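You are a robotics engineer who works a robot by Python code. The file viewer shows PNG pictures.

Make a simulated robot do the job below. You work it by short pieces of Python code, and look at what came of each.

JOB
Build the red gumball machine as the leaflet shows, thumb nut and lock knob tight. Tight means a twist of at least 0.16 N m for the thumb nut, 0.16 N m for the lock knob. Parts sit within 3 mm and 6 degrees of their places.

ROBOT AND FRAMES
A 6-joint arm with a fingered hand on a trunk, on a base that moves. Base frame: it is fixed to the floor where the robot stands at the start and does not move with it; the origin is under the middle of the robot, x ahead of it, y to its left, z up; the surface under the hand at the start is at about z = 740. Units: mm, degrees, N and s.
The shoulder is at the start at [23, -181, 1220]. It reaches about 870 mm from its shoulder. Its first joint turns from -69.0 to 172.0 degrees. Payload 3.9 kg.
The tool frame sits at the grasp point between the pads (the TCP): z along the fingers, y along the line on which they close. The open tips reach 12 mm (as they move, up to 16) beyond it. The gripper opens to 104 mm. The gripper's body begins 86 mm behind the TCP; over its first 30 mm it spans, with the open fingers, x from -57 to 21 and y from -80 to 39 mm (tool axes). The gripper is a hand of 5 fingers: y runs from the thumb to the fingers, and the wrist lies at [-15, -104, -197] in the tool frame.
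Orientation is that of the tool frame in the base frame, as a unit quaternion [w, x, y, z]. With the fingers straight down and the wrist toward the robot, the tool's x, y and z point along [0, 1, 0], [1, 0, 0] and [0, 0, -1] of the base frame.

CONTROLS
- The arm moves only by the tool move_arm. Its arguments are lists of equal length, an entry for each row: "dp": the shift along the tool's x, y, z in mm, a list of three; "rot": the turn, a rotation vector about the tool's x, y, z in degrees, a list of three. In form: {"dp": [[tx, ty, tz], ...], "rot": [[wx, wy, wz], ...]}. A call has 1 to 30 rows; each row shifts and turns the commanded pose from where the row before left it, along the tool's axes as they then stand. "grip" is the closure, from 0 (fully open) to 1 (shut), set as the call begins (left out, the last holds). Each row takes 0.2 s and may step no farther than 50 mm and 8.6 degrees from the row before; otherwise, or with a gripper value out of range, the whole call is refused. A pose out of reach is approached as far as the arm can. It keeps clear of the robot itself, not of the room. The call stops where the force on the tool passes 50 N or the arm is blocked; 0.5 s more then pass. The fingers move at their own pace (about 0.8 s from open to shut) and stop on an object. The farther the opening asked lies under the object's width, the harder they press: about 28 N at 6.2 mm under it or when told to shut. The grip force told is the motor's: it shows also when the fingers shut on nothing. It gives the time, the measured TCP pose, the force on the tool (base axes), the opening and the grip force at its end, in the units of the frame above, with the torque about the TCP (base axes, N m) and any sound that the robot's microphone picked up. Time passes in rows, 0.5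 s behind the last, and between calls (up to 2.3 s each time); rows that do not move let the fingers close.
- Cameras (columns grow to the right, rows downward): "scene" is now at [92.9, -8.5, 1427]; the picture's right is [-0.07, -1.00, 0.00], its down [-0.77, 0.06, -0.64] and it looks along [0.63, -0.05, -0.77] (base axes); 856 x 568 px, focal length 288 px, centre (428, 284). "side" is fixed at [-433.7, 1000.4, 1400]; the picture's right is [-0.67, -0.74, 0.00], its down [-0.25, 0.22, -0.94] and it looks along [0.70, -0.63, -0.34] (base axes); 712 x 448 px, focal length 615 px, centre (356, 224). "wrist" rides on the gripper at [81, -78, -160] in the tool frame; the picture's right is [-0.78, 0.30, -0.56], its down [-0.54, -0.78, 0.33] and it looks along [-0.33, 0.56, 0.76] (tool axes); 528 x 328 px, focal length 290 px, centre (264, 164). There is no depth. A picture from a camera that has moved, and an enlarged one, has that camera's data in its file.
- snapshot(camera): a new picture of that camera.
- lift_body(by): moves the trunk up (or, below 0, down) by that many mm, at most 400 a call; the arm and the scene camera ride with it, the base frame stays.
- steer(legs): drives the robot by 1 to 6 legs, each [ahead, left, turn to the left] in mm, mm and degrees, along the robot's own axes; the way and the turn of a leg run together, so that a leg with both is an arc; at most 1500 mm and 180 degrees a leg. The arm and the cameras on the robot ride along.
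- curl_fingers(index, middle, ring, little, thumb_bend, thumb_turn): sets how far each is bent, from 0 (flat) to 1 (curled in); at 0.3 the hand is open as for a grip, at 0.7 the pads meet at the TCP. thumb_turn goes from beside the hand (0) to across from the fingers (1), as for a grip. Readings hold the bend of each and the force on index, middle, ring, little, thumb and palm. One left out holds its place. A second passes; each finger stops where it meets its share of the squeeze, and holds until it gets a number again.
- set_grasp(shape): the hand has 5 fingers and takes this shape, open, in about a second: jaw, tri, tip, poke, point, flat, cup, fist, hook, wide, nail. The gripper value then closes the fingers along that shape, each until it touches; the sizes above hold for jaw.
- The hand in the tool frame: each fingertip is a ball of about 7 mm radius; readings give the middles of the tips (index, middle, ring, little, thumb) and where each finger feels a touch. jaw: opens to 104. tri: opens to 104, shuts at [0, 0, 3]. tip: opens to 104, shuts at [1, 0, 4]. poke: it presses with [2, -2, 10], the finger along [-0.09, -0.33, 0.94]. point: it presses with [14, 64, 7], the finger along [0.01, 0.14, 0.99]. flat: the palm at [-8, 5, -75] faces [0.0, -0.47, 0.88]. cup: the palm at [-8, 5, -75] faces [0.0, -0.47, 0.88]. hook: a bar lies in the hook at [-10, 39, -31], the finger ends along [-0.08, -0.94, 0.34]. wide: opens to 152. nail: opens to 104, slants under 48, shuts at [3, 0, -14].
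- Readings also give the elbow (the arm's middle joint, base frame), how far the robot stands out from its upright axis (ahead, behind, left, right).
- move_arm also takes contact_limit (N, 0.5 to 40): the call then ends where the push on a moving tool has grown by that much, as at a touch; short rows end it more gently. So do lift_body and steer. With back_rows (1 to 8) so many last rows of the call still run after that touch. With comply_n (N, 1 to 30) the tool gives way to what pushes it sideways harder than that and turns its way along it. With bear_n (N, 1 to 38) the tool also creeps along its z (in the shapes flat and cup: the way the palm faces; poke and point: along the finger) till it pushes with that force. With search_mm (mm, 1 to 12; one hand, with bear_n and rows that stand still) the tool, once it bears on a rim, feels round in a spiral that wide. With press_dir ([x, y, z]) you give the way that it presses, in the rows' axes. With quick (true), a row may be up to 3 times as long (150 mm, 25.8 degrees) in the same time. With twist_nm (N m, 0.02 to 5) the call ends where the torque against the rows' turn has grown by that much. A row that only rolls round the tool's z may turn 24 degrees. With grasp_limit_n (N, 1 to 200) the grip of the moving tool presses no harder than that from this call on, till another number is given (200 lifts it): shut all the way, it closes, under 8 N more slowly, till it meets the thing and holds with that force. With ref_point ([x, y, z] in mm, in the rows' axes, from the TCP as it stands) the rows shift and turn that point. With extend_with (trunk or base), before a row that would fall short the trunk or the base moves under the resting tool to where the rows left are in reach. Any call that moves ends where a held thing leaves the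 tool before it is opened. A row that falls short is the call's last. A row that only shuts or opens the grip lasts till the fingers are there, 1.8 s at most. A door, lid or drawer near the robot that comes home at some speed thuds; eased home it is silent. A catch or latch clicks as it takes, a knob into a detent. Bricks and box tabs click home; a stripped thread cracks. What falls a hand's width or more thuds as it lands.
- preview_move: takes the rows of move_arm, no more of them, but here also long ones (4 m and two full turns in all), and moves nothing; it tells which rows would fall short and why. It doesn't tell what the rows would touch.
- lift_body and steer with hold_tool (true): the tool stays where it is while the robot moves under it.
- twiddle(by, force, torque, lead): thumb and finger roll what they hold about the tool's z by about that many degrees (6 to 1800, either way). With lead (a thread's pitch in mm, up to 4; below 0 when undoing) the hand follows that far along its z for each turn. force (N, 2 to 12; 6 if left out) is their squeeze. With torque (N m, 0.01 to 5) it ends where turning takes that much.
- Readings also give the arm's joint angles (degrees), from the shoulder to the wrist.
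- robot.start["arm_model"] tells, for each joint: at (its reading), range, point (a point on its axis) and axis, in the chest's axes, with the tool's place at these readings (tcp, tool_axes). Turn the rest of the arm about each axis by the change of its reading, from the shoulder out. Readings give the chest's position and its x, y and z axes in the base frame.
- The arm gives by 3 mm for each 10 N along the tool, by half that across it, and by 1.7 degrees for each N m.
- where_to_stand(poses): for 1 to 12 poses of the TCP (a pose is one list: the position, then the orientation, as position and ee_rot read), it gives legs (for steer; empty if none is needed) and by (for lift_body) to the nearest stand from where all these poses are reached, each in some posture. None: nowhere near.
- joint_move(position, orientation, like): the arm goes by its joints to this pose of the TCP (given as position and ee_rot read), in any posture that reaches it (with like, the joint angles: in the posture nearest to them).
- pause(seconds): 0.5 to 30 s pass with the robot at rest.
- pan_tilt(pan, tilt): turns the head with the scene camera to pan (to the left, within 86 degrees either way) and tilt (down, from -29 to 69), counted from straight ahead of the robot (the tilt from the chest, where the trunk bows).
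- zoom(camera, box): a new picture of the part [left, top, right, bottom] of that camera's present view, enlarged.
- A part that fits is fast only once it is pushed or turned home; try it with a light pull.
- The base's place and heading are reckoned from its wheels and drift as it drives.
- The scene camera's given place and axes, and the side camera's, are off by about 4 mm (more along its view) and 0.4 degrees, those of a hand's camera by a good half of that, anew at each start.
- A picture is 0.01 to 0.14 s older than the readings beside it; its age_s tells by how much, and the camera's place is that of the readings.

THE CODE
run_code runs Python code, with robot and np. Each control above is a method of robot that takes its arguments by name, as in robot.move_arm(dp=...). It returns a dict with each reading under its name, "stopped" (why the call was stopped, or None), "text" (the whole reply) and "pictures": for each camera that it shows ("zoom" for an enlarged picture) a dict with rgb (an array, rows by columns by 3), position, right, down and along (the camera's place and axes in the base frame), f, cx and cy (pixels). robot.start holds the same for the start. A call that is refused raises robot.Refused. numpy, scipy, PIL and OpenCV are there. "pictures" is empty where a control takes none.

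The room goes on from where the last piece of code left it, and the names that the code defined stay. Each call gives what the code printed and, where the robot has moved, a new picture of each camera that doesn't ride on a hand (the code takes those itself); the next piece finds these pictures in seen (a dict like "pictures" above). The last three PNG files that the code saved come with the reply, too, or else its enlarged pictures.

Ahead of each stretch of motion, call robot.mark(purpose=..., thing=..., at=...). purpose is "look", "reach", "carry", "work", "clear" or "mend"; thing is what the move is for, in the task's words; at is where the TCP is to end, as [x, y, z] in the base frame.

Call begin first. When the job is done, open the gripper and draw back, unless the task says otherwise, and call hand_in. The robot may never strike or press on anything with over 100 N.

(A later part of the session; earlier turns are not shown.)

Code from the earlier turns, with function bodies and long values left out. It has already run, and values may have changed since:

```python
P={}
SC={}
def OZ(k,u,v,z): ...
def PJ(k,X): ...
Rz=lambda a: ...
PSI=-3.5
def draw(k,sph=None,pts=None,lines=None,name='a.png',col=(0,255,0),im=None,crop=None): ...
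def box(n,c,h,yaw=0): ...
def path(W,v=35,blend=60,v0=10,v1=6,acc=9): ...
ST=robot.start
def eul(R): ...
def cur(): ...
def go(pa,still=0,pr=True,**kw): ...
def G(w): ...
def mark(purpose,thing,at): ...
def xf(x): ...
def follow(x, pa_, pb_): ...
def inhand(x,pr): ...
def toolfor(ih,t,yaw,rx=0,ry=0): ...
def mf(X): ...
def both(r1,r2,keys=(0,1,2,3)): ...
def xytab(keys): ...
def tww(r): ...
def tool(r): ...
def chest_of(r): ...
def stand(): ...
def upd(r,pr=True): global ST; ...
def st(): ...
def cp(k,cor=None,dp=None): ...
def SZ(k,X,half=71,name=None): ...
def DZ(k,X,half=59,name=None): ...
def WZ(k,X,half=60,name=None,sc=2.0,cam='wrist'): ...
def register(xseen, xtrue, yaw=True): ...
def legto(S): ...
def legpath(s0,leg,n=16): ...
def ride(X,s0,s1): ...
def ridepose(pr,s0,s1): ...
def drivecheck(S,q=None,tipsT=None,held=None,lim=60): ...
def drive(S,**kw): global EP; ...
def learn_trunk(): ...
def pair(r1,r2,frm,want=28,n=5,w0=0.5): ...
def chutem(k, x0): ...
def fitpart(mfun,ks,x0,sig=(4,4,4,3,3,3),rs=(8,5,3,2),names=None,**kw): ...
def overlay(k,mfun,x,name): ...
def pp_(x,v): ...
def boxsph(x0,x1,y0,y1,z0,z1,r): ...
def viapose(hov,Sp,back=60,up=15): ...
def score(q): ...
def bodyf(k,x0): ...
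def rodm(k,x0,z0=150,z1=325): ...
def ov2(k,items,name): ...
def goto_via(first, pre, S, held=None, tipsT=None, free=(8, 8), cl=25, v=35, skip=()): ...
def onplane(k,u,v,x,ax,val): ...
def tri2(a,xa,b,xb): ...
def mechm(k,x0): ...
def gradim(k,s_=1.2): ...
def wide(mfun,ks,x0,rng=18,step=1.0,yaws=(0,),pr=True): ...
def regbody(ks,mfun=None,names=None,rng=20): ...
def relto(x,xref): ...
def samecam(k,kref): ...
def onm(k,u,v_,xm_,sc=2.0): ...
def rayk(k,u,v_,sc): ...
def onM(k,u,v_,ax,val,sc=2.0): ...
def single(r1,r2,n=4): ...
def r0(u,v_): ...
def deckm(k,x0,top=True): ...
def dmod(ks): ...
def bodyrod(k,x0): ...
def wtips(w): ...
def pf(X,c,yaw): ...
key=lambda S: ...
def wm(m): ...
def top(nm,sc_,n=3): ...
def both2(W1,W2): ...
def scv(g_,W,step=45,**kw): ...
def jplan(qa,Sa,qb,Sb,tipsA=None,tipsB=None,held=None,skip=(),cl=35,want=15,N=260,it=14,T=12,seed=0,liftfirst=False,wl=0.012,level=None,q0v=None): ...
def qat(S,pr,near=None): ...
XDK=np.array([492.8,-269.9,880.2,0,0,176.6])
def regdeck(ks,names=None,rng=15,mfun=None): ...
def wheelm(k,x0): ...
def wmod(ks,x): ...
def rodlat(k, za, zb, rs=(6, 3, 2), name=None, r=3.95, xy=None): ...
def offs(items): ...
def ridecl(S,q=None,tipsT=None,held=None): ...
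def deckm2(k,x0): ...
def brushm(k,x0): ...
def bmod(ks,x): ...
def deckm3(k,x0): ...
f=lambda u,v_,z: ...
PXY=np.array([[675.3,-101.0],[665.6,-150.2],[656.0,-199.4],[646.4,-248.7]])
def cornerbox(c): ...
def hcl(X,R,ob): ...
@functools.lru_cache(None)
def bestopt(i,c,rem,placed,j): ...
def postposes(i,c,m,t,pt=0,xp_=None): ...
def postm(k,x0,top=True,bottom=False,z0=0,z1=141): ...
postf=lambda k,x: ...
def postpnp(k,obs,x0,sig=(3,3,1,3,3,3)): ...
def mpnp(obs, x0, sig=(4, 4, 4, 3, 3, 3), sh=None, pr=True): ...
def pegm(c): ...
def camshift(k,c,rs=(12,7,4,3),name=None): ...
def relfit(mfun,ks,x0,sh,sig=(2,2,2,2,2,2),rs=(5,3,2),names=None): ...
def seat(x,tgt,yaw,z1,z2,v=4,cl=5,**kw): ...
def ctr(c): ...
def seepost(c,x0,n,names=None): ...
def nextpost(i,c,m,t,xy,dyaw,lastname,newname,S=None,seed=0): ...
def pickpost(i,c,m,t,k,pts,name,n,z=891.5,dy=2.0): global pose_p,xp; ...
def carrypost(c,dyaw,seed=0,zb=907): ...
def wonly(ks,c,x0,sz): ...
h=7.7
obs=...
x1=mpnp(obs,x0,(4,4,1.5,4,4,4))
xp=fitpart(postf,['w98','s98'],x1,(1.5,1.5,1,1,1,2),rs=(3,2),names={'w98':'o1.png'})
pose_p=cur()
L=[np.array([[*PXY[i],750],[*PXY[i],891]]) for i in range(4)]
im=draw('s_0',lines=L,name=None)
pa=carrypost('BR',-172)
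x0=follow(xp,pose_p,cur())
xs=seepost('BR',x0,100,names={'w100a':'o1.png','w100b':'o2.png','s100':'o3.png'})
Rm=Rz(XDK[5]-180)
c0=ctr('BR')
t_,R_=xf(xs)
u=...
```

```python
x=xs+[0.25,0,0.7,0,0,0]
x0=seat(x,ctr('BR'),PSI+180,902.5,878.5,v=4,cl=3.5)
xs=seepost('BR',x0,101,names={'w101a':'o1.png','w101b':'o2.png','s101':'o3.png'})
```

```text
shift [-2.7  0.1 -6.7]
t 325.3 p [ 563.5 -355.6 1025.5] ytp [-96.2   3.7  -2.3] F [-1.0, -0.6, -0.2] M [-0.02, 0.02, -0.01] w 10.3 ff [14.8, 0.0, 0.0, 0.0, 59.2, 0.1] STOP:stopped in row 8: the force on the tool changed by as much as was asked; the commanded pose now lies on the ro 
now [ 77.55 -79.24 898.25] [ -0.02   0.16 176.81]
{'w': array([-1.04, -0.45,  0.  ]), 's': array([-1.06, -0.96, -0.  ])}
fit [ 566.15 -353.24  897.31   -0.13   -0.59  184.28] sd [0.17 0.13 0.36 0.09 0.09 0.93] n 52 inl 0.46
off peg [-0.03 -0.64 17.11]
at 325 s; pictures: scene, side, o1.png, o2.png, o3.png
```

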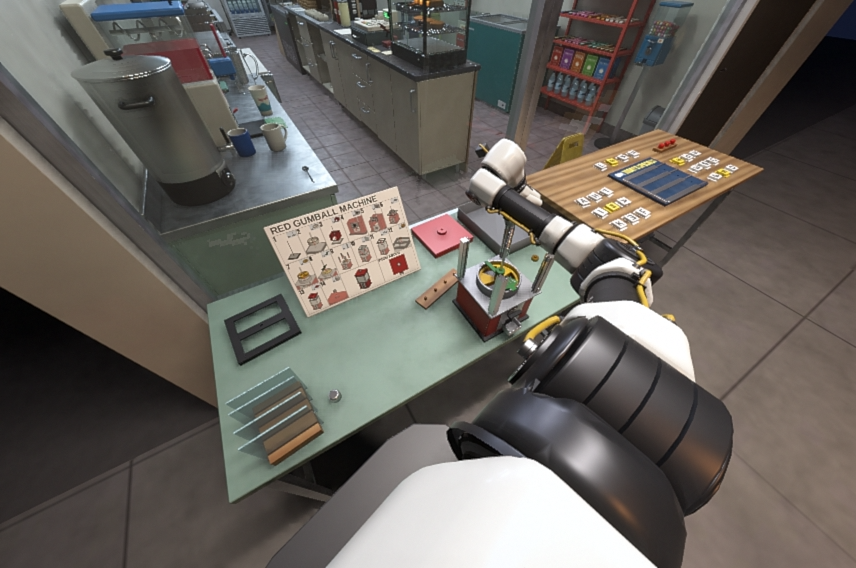

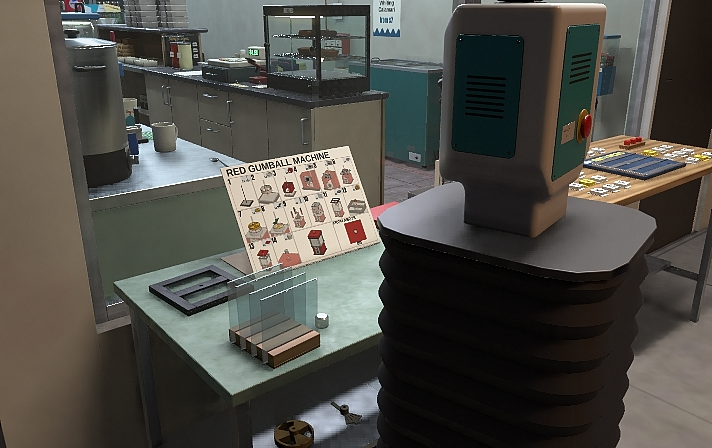

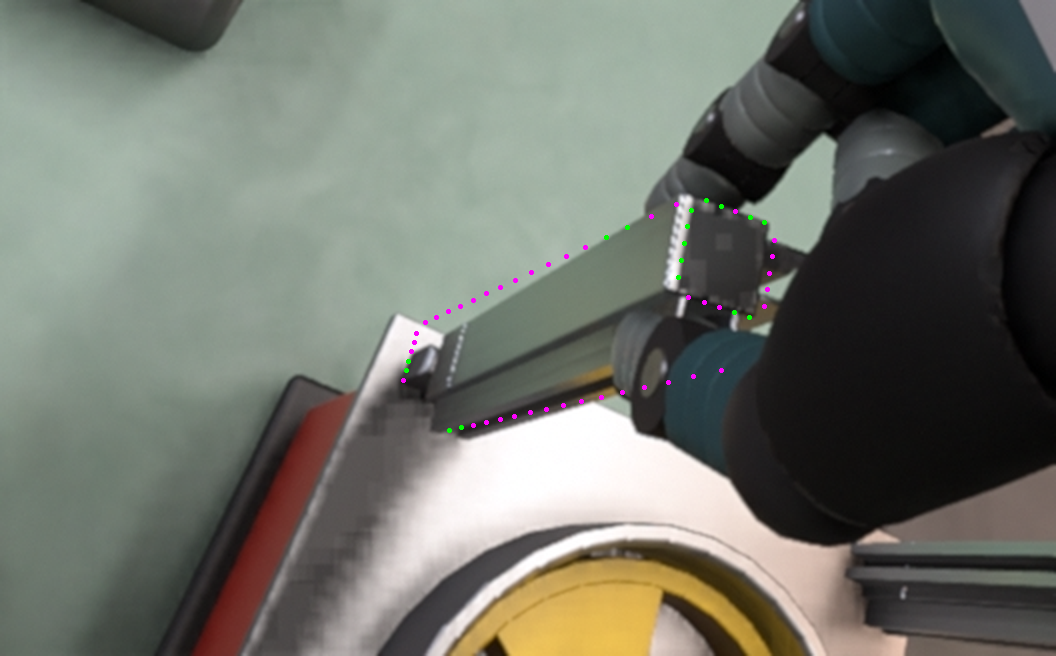

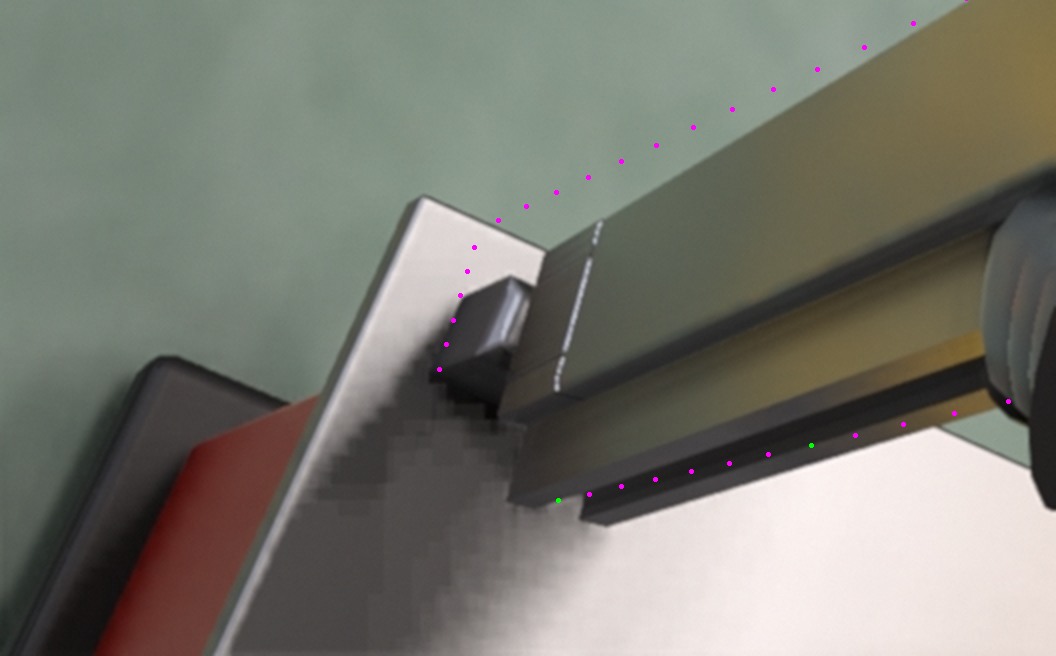

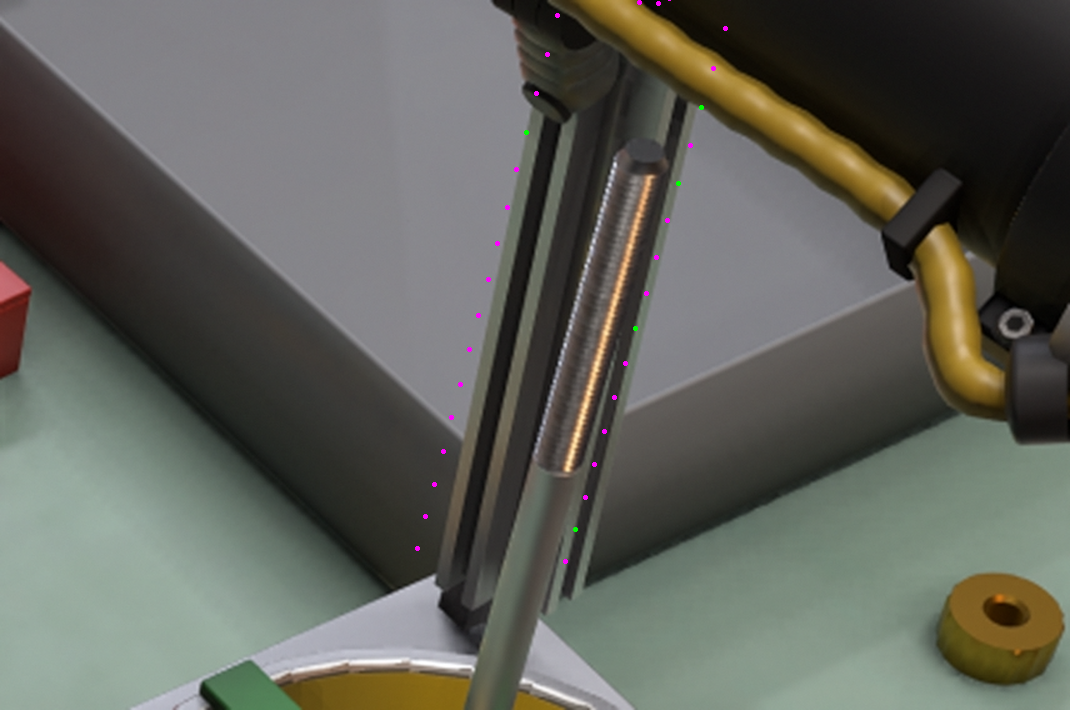

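```python
sh={'w':np.array([-1.04,-0.45,0]),'s':np.array([-1.06,-0.96,0])}
obs=[('w101a',(-h,h,141),(686,196)),('w101a',(-h,-h,141),(670,287)),('w101a',(h,-h,141),(755,313)),('w101a',(h,h,141),(769,222)),('w101b',(-h,h,0),(545,254)),('w101b',(-h,-h,0),(497,416)),('w101b',(-4.2,-15.3,0),(507,500)),('w101b',(4.2,-15.3,0),(606,527)),
 ('s101',(-4.2,-15.3,0),(436,584)),('s101',(4.2,-15.3,0),(474,607)),('s101',(15.3,4.2,0),(581,594))]
x1=mpnp(obs,x0,(6,6,3,5,5,6),sh=sh)
xs=relfit(postf,['w101a','w101b','s101'],x1,sh,rs=(4,3,2),names={'w101a':'o1.png','s101':'o3.png'}); print('off',Rz(-PSI)@(xs[:3]-ctr('BR')))
t_,R_=xf(xs); print('top off',Rz(-PSI)@(t_+R_@[0,0,141]-ctr('BR')))
print(ST['fingertips'],ST['touch'] if 'touch' in ST else ST['text'].split('touch')[1][:80])
p_,Rc=cur()
for i in (0,4): print('tip in post',R_.T@(p_+Rc@np.array(ST['fingertips'][i])+sh['w']*-1-t_))
WZ('w101c',cur()[0]+[0,0,-3],half=45,name='b.png');
```

```text
pnp [ 559.8  -352.86  899.01   -0.1     2.85  184.11] res [-1. -5. -4.  1.  2.  3.  3. -1. -1. -1.  2. -2.  5.  5. -9. -1.  1.  1. -5.  0. -1.  0.]
fit [ 559.3  -353.11  896.5     0.07    2.74  181.58] sd [0.07 0.06 0.26 0.05 0.04 0.35] n 97 inl 0.86
off [-6.88 -0.93 16.3 ]
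top off [ -0.13  -0.7  157.14]
[[1.3, 9.2, 4.0], [-8.9, -1.5, -58.8], [-25.1, -3.7, -65.5], [-37.1, -5.1, -70.5], [-3.0, -14.8, 2.2]] [[0.0, 3.9, 3.6], None, None, None, [-2.9, -14.9, -0.5]]
tip in post [  0.44  11.04 124.88]
tip in post [  1.67 -13.27 127.23]
at 325 s; pictures: o1.png, o3.png, b.png
```

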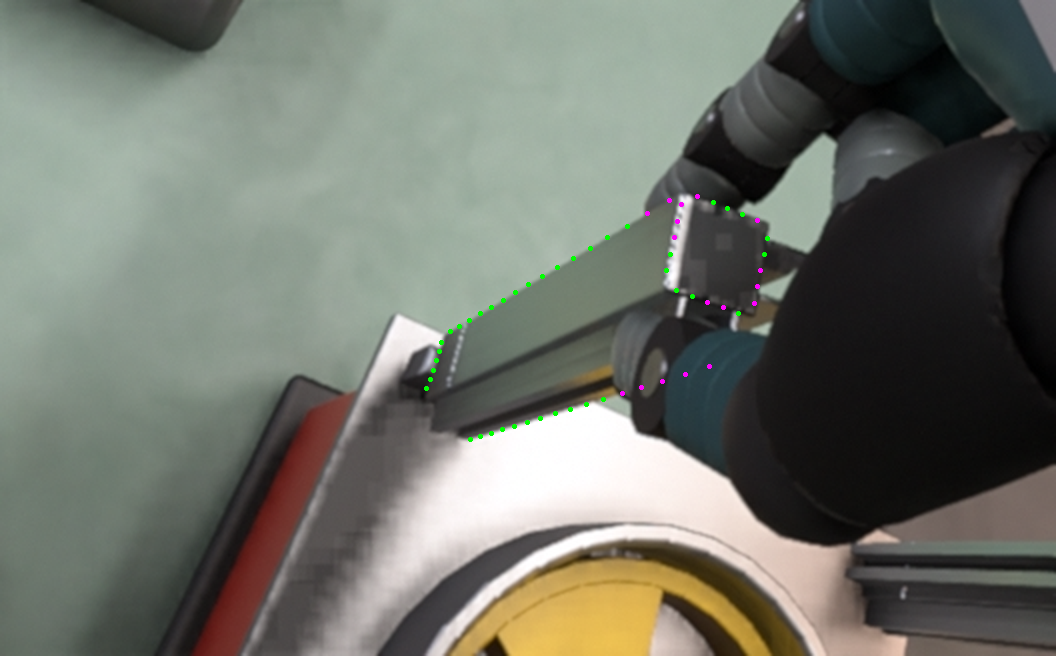

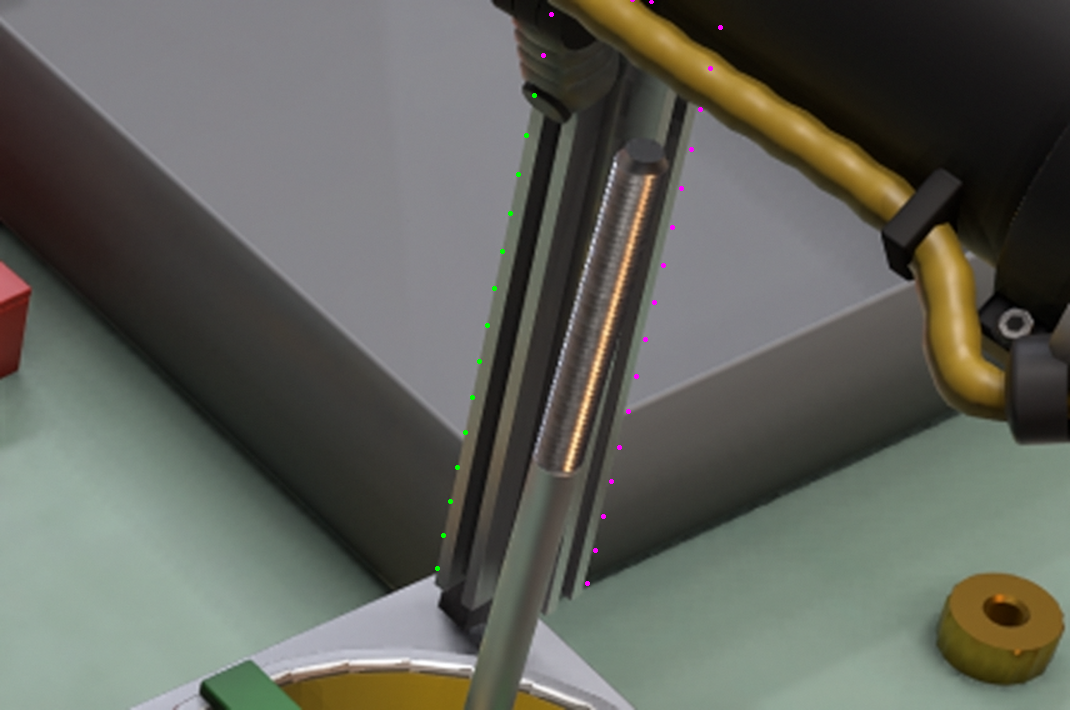

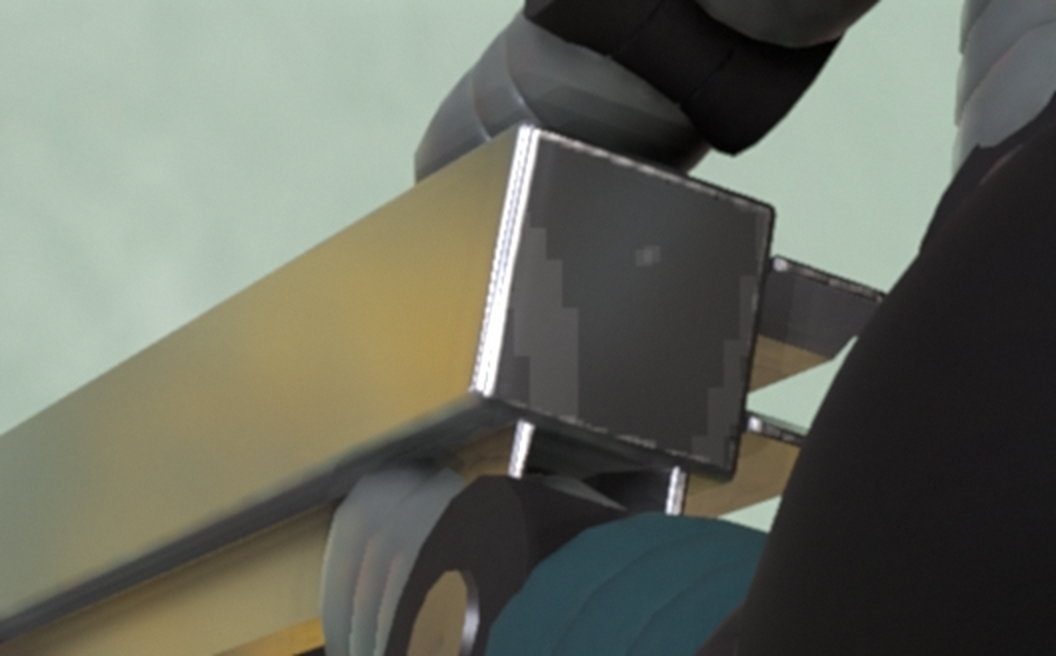

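```python
mark('mend','last post',ctr('BR')+[0,0,127])
x=xs.copy(); x[2]=897.3
pr=cur(); ih=inhand(x,pr)
p1,R1=toolfor(ih,[*ctr('BR')[:2],901.5],PSI+180+0.5,0.0,2.4); print(p1-pr[0],eul(R1))
r=go(path([pr,(pr[0]+[0,0,4],pr[1],1.5),(p1,R1)],v=5,v0=3,v1=3,acc=2),contact_limit=4)
x0=follow(x,pr,cur()); print(x0,ST['fingertips'][0],ST['fingertips'][4])
xs=seepost('BR',x0,102,names={'w102a':'o1.png','w102b':'o2.png','s102':'o3.png'})
```

```text
[5.98 0.83 4.23] [-100.79    4.04   -2.04]
t 327.0 p [ 571.7 -354.1 1029.6] ytp [-100.6    3.9   -2.3] F [-0.2, 0.4, -1.5] M [0.01, -0.01, -0.02] w 10.3 ff [14.7, 0.0, 0.1, 0.0, 59.2, 0.1]  
[ 568.3  -351.28  901.38    0.29    2.46  177.21] [1.3, 9.2, 4.0] [-3.0, -14.8, 2.2]
{'w': array([-0.52, -0.45,  0.  ]), 's': array([-0.98, -1.07, -0.  ])}
fit [ 566.16 -350.87  903.27    0.54    2.54  173.49] sd [0.06 0.06 0.26 0.05 0.05 0.28] n 98 inl 0.74
off peg [-0.17  1.72 23.07]
at 327 s; pictures: scene, side, o1.png, o2.png, o3.png
```

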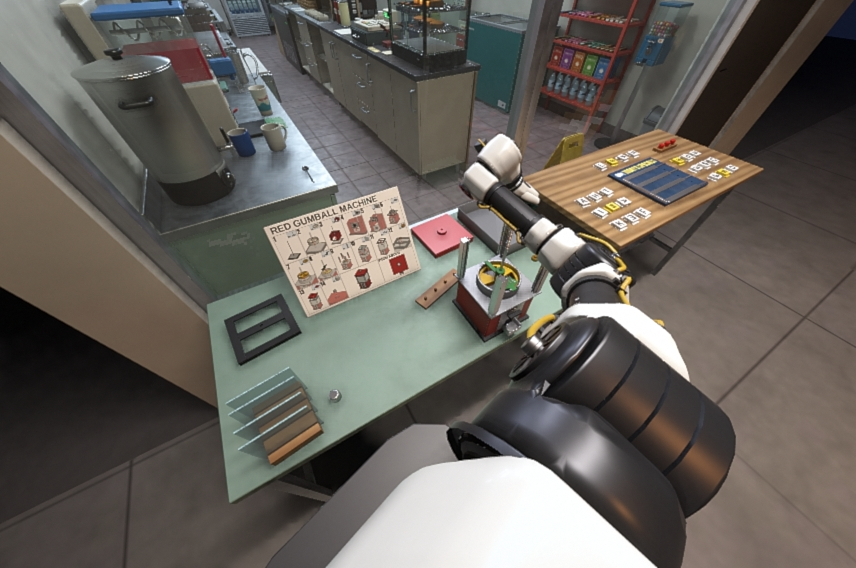

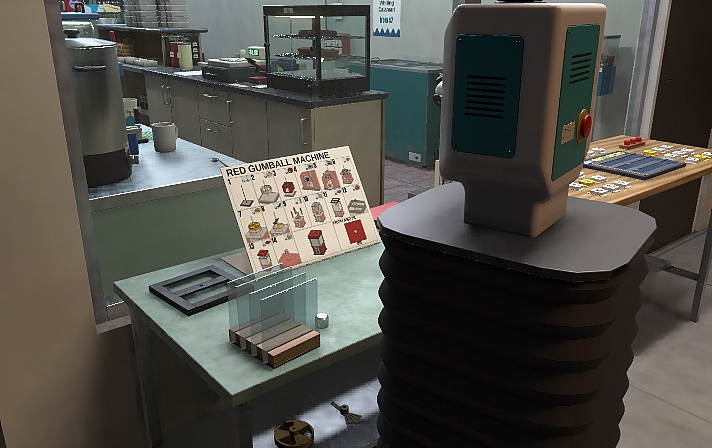

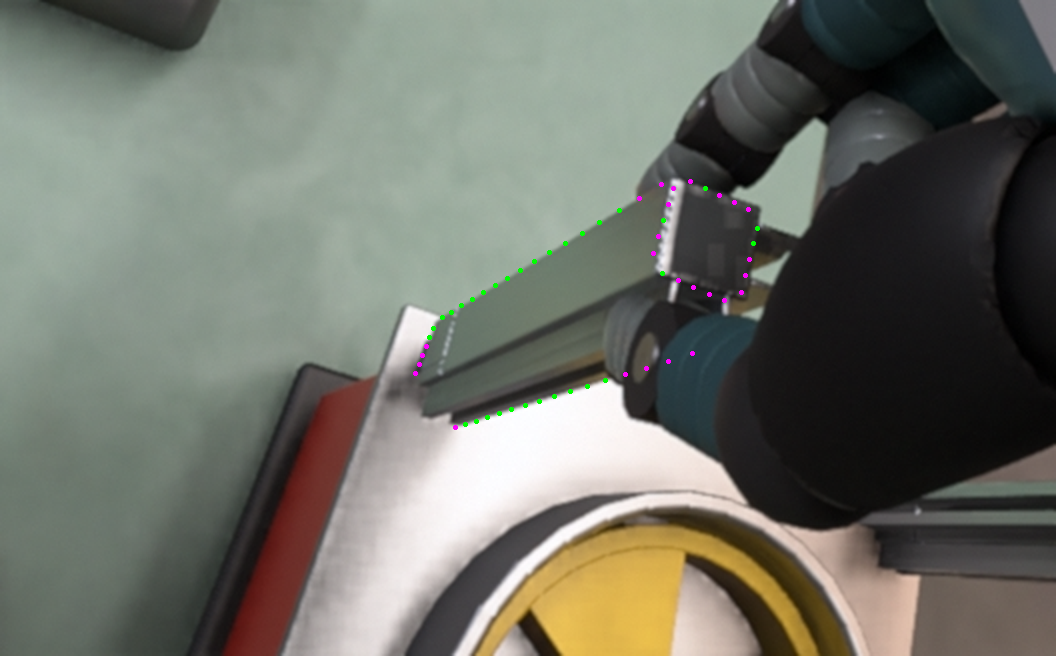

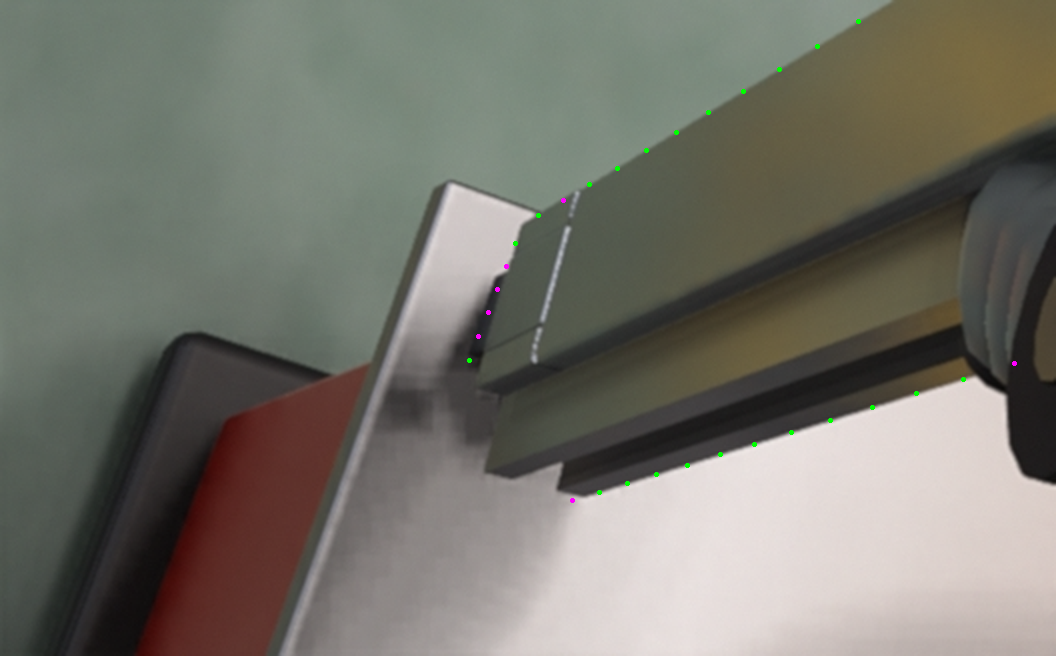

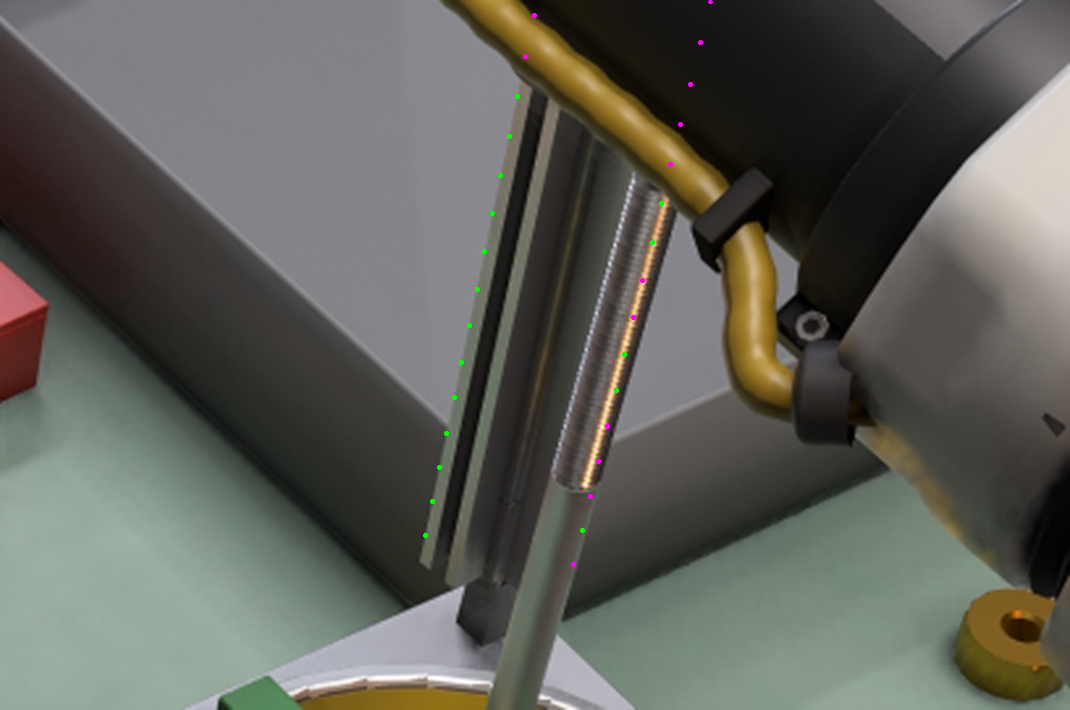

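```python
def relcheck(kw,ks,wp,wpost,sp,spost):
    c0=ctr('BR')
    shw=np.mean([OZ(kw,*u,880.2+X[2])-(c0+Rm@np.array(X,float)) for X,u in wp],0); shs=np.mean([OZ(ks,*u,880.2+X[2])-(c0+Rm@np.array(X,float)) for X,u in sp],0); print(shw,shs)
    for z in (901,902,903,904):
        A=np.array([Rm.T@(OZ(kw,*u,z)-shw-c0) for u in wpost])[:,:2]; B=np.array([Rm.T@(OZ(ks,*u,z)-shs-c0) for u in spost])[:,:2]; print(z,'w',A.ravel(),'s',B.ravel())
relcheck('w102b','s102',[((4,-4,0),(497,277)),((11.8,-11.8,0),(450,182))],[(523,225),(476,388),(484,472),(583,496)],[((4,4,0),(457,620)),((-4,4,0),(481,645))],[(420,563),(456,590)])
```

```text
[-2.23 -1.9   0.  ] [-0.47 -1.74  0.  ]
901 w [ 8.25 -5.27  7.52 10.55  4.2  17.53 -5.76 16.87] s [ 5.55 16.82 -4.02 15.51]
902 w [ 8.5  -5.04  7.77 10.72  4.46 17.68 -5.47 17.02] s [ 4.81 17.64 -4.74 16.33]
903 w [ 8.75 -4.82  8.02 10.9   4.72 17.83 -5.17 17.17] s [ 4.08 18.45 -5.46 17.15]
904 w [ 8.99 -4.59  8.27 11.07  4.99 17.98 -4.88 17.33] s [ 3.34 19.27 -6.18 17.97]
at 327 s; pictures: none, as the robot has not moved
```

```python
for k,X,u in [('w102b',(4,-4,0),(497,277)),('w102b',(11.8,-11.8,0),(450,182)),('w101b',(11.8,-11.8,0),(424,196)),('w101b',(4,-4,0),(461,296)),('w101b',(4,4,0),(430,378))]:
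    Xw=c0+Rm@np.array(X,float); print(k,X,(OZ(k,*u,Xw[2])-Xw).round(2))
print(camshift('w102b','BR',name='a.png'))
print(camshift('w101b','BR',name='b.png'))
```

```text
w102b (4, -4, 0) [-2.3  -2.04  0.  ]
w102b (11.8, -11.8, 0) [-2.15 -1.76  0.  ]
w101b (11.8, -11.8, 0) [-1.26 -0.84  0.  ]
w101b (4, -4, 0) [-1.02 -1.11  0.  ]
w101b (4, 4, 0) [-1.42 -0.65  0.  ]
[-0.52 -0.45  0.  ]
[-1.04 -0.45  0.  ]
at 327 s; pictures: a.png, b.png
```

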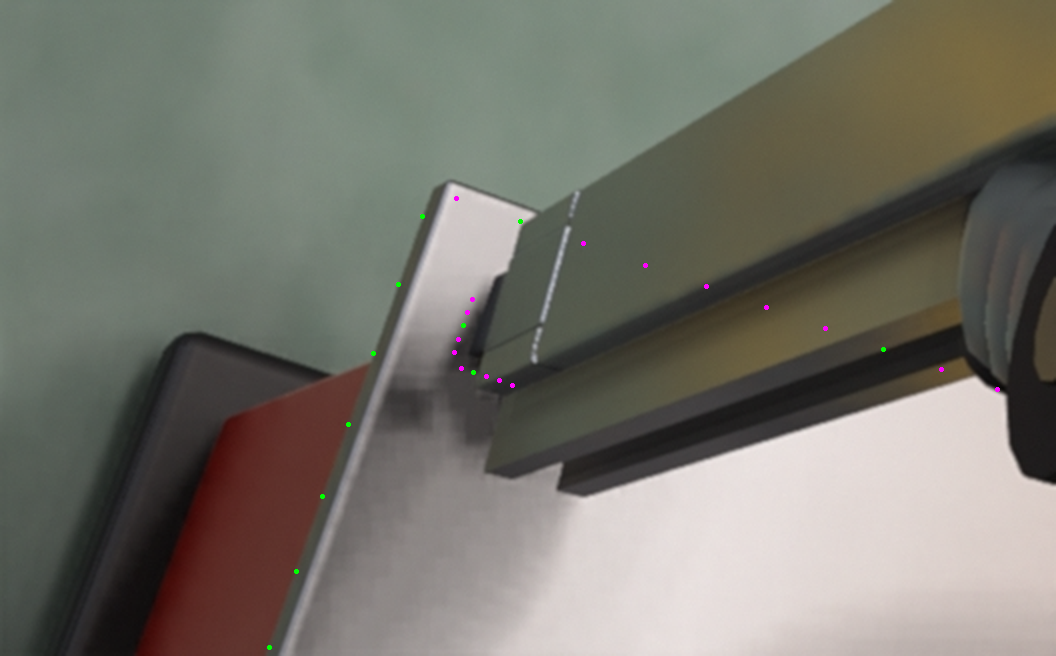

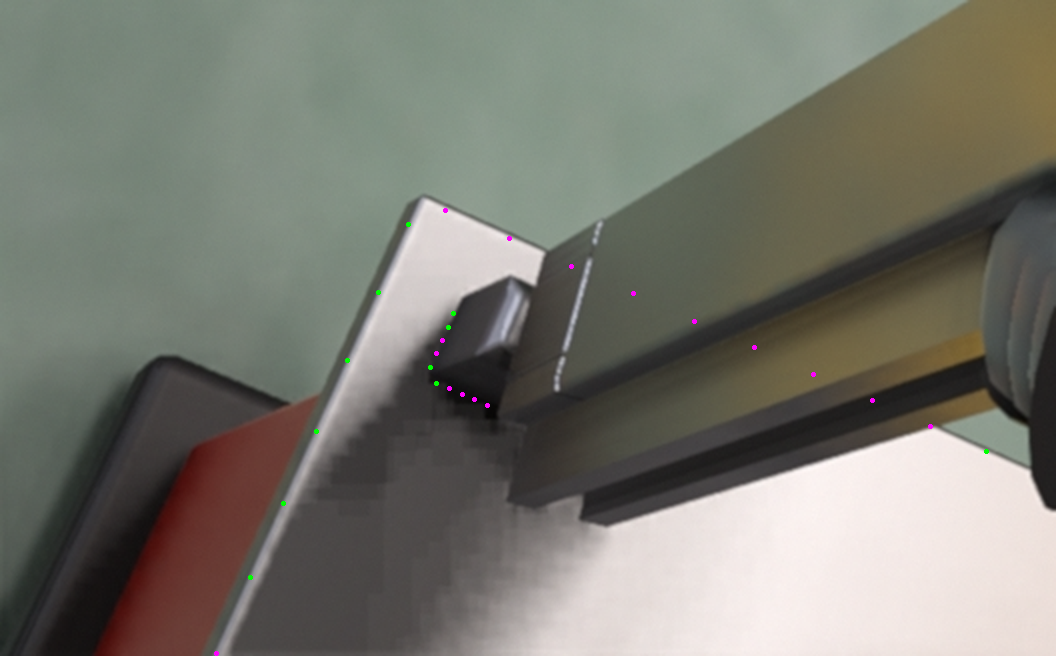

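```python
x=np.r_[(c0+Rm@[0.5,2.5,0])[:2],902.3,0.5,2.5,179.7]
pr=cur(); ih=inhand(x,pr)
p1,R1=toolfor(ih,[*c0[:2],900.3],PSI+180,0.2,2.5); print(p1-pr[0],eul(R1))
r=go(path([pr,(p1,R1)],v=3,v0=2,v1=2,acc=2),contact_limit=3.5)
x0=follow(x,pr,cur()); print(x0,ST['fingertips'][0],ST['fingertips'][4])
WZ('w103b',c0+[0,0,18],half=50,name='a.png'); SZ('s103',c0+[0,0,30],half=17,name='b.png');
```

```text
[-0.81 -1.76 -1.97] [-103.77    4.     -1.89]
t 328.8 p [ 570.2 -355.2 1028.4] ytp [-103.9    3.9   -1.9] F [-0.2, -0.1, -1.3] M [0.03, -0.01, -0.04] w 10.3 ff [14.6, 0.0, 0.1, 0.1, 59.2, 0.0]  
[ 565.37 -351.94  901.08    0.2     2.58  176.33] [1.3, 9.2, 4.0] [-3.0, -14.8, 2.2]
at 329 s; pictures: scene, side, a.png, b.png
```

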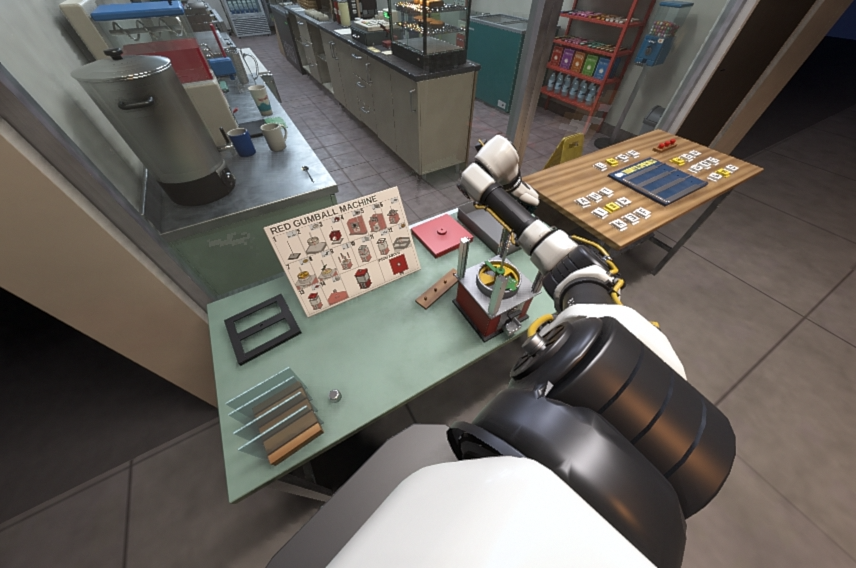

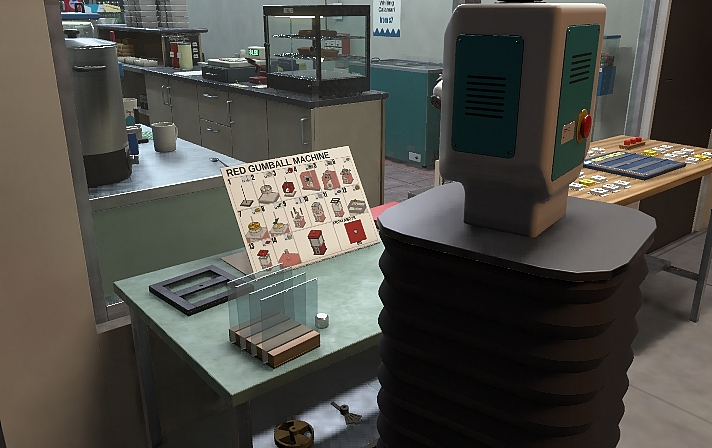

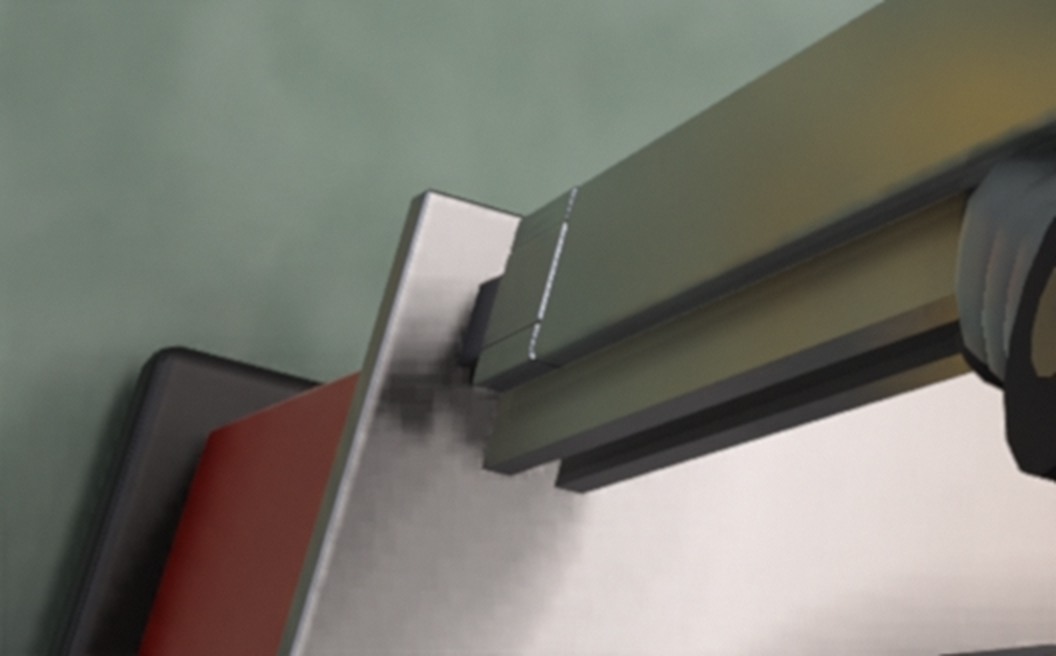

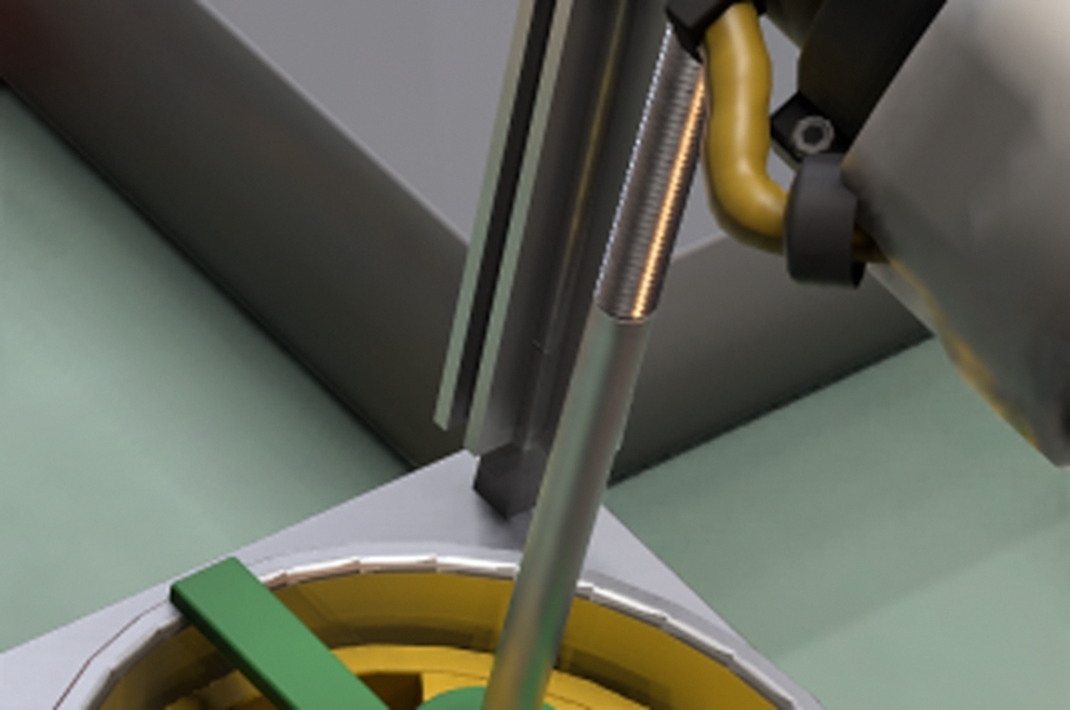

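```python
relcheck('w103b','s103',[((4,-4,0),(480,285)),((4,4,0),(458,364)),((11.8,-11.8,0),(429,191))],[(522,219),(474,384),(483,467),(581,492)],[((4,4,0),(472,488)),((-4,4,0),(505,519))],[(433,421),(476,456)])
```

```text
[-3.1  -2.08  0.  ] [-0.9  -1.28  0.  ]
901 w [ 7.07 -6.9   7.31  9.    4.38 15.98 -5.42 15.99] s [ 3.99 16.72 -5.46 15.88]
902 w [ 7.33 -6.68  7.57  9.18  4.65 16.13 -5.12 16.14] s [ 3.26 17.54 -6.18 16.7 ]
903 w [ 7.59 -6.45  7.83  9.35  4.92 16.28 -4.82 16.29] s [ 2.53 18.35 -6.9  17.51]
904 w [ 7.85 -6.23  8.09  9.52  5.19 16.42 -4.51 16.43] s [ 1.8  19.17 -7.61 18.33]
at 329 s; pictures: none, as the robot has not moved
```

```python
mark('carry','last post',ctr('BR')+[0,0,127])
x=np.r_[(c0+Rm@[-0.6,0.95,0])[:2],900.6,0.2,2.55,176.1]
pr=cur(); ih=inhand(x,pr)
W=[pr,(*toolfor(ih,[*c0[:2],899.6],PSI+180,0.2,2.55),0.5),(*toolfor(ih,[*c0[:2],894.8],PSI+180,0.2,2.3),1),(*toolfor(ih,[*c0[:2],888],PSI+180,0,0),1),toolfor(ih,[*c0[:2],878.8],PSI+180,0,0)]
pa=path(W,v=3.5,v0=1.5,v1=3,acc=1); print(pa[0].round(1).T)
r=go(pa,contact_limit=3.5); x0=follow(x,pr,cur()); print(mf(x0[:3]),x0[3:],ST['fingertips'][0],ST['fingertips'][4])
WZ('w104b',c0+[0,0,18],half=70,name='a.png'); SZ('s104',c0+[0,0,30],half=25,name='b.png');
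```

```text
[[ 570.2  570.7  570.5  569.6  568.3  567.   565.7  565.1  565.1  565.1]
 [-355.2 -356.1 -356.2 -356.1 -356.  -355.9 -355.8 -355.8 -355.8 -355.8]
 [1028.4 1027.4 1024.6 1021.8 1020.  1018.3 1016.5 1013.4 1010.  1006.7]]
t 331.0 p [ 564.6 -356.5 1006.6] ytp [-103.6    6.9   -2. ] F [0.1, 0.6, -0.2] M [0.03, -0.01, 0.02] w 10.3 ff [14.6, 0.1, 0.0, 0.1, 59.6, 0.1]  
[ 78.78 -79.57 878.7 ] [ -0.41  -0.39 176.37] [1.3, 9.2, 4.0] [-3.0, -14.8, 2.2]
at 331 s; pictures: scene, side, a.png, b.png
```

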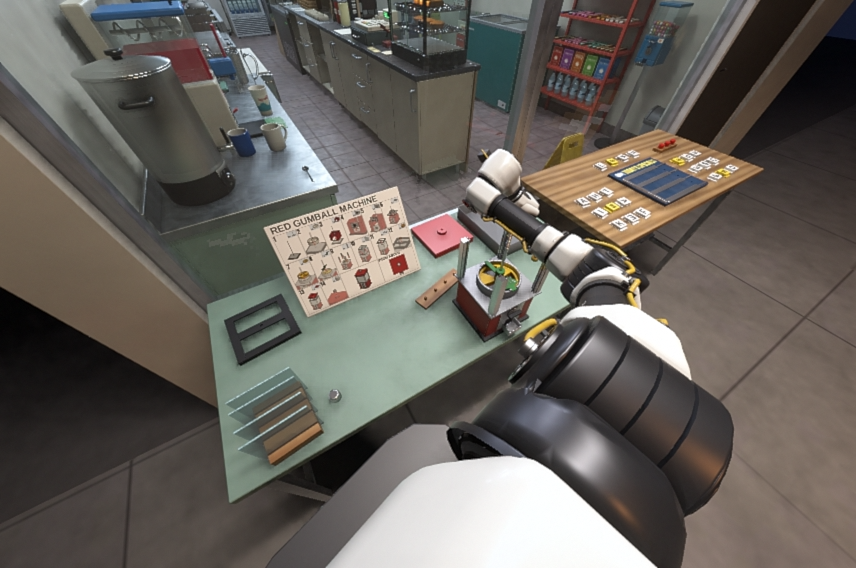

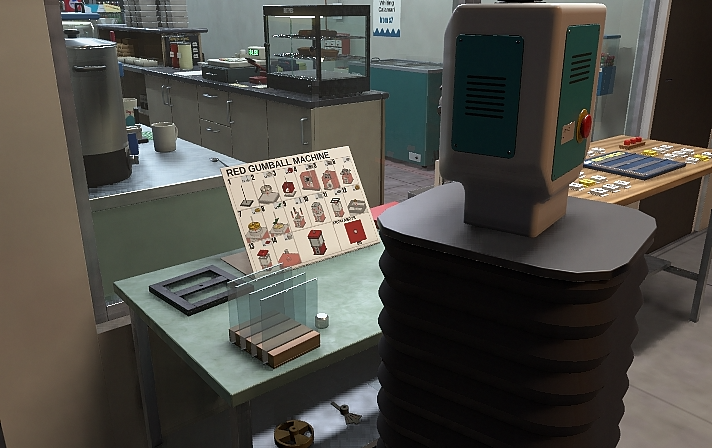

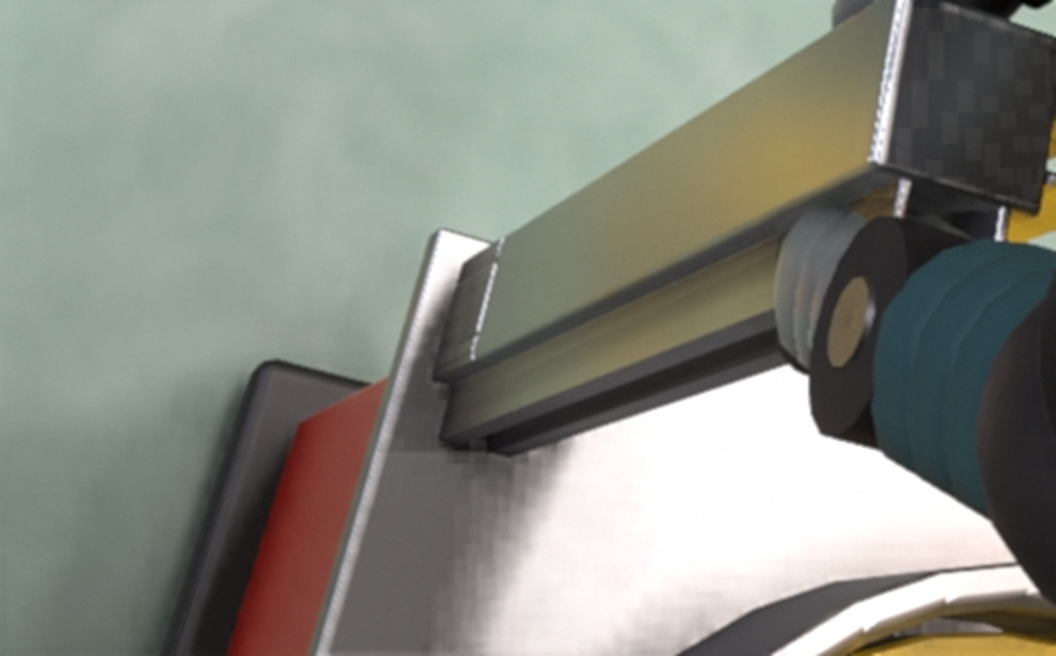

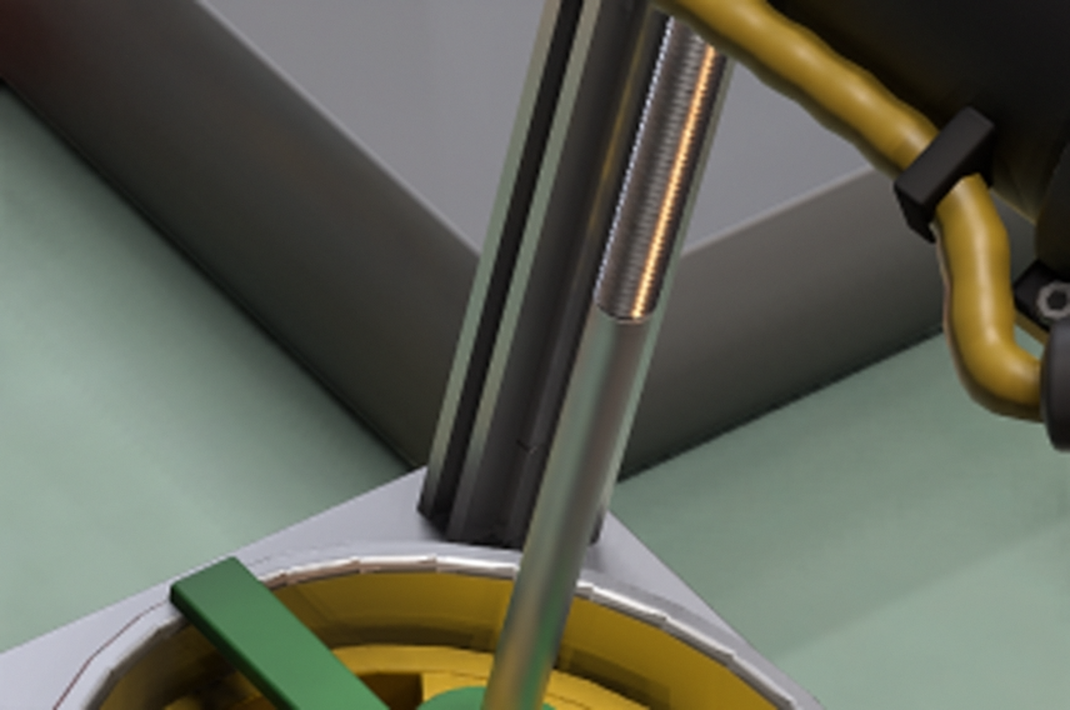

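```python
mark('clear','last post',cur()[0])
dz=(cur()[1].T@[0,0,-0.4]).tolist()
r=upd(robot.move_arm(dp=[dz,dz,[0,0,0]],rot=[[0,0,0]]*3,grip=G(18)))
print(ST['fingertips'][0],ST['fingertips'][4])
WZ('w105',c0+[0,0,70],half=130,name='a.png'); SZ('s105',c0+[0,0,30],half=40,name='b.png');
```

```text
t 332.2 p [ 564.7 -356.2 1006.2] ytp [-103.4    6.8   -2.1] F [-0.1, -0.1, 1.8] M [0.12, 0.01, 0.04] w 19.6 ff [0.0, 0.0, 0.0, 0.1, 51.5, 0.0]  
[0.4, 13.3, 4.1] [-3.6, -20.5, 2.3]
at 332 s; pictures: scene, side, a.png, b.png
```

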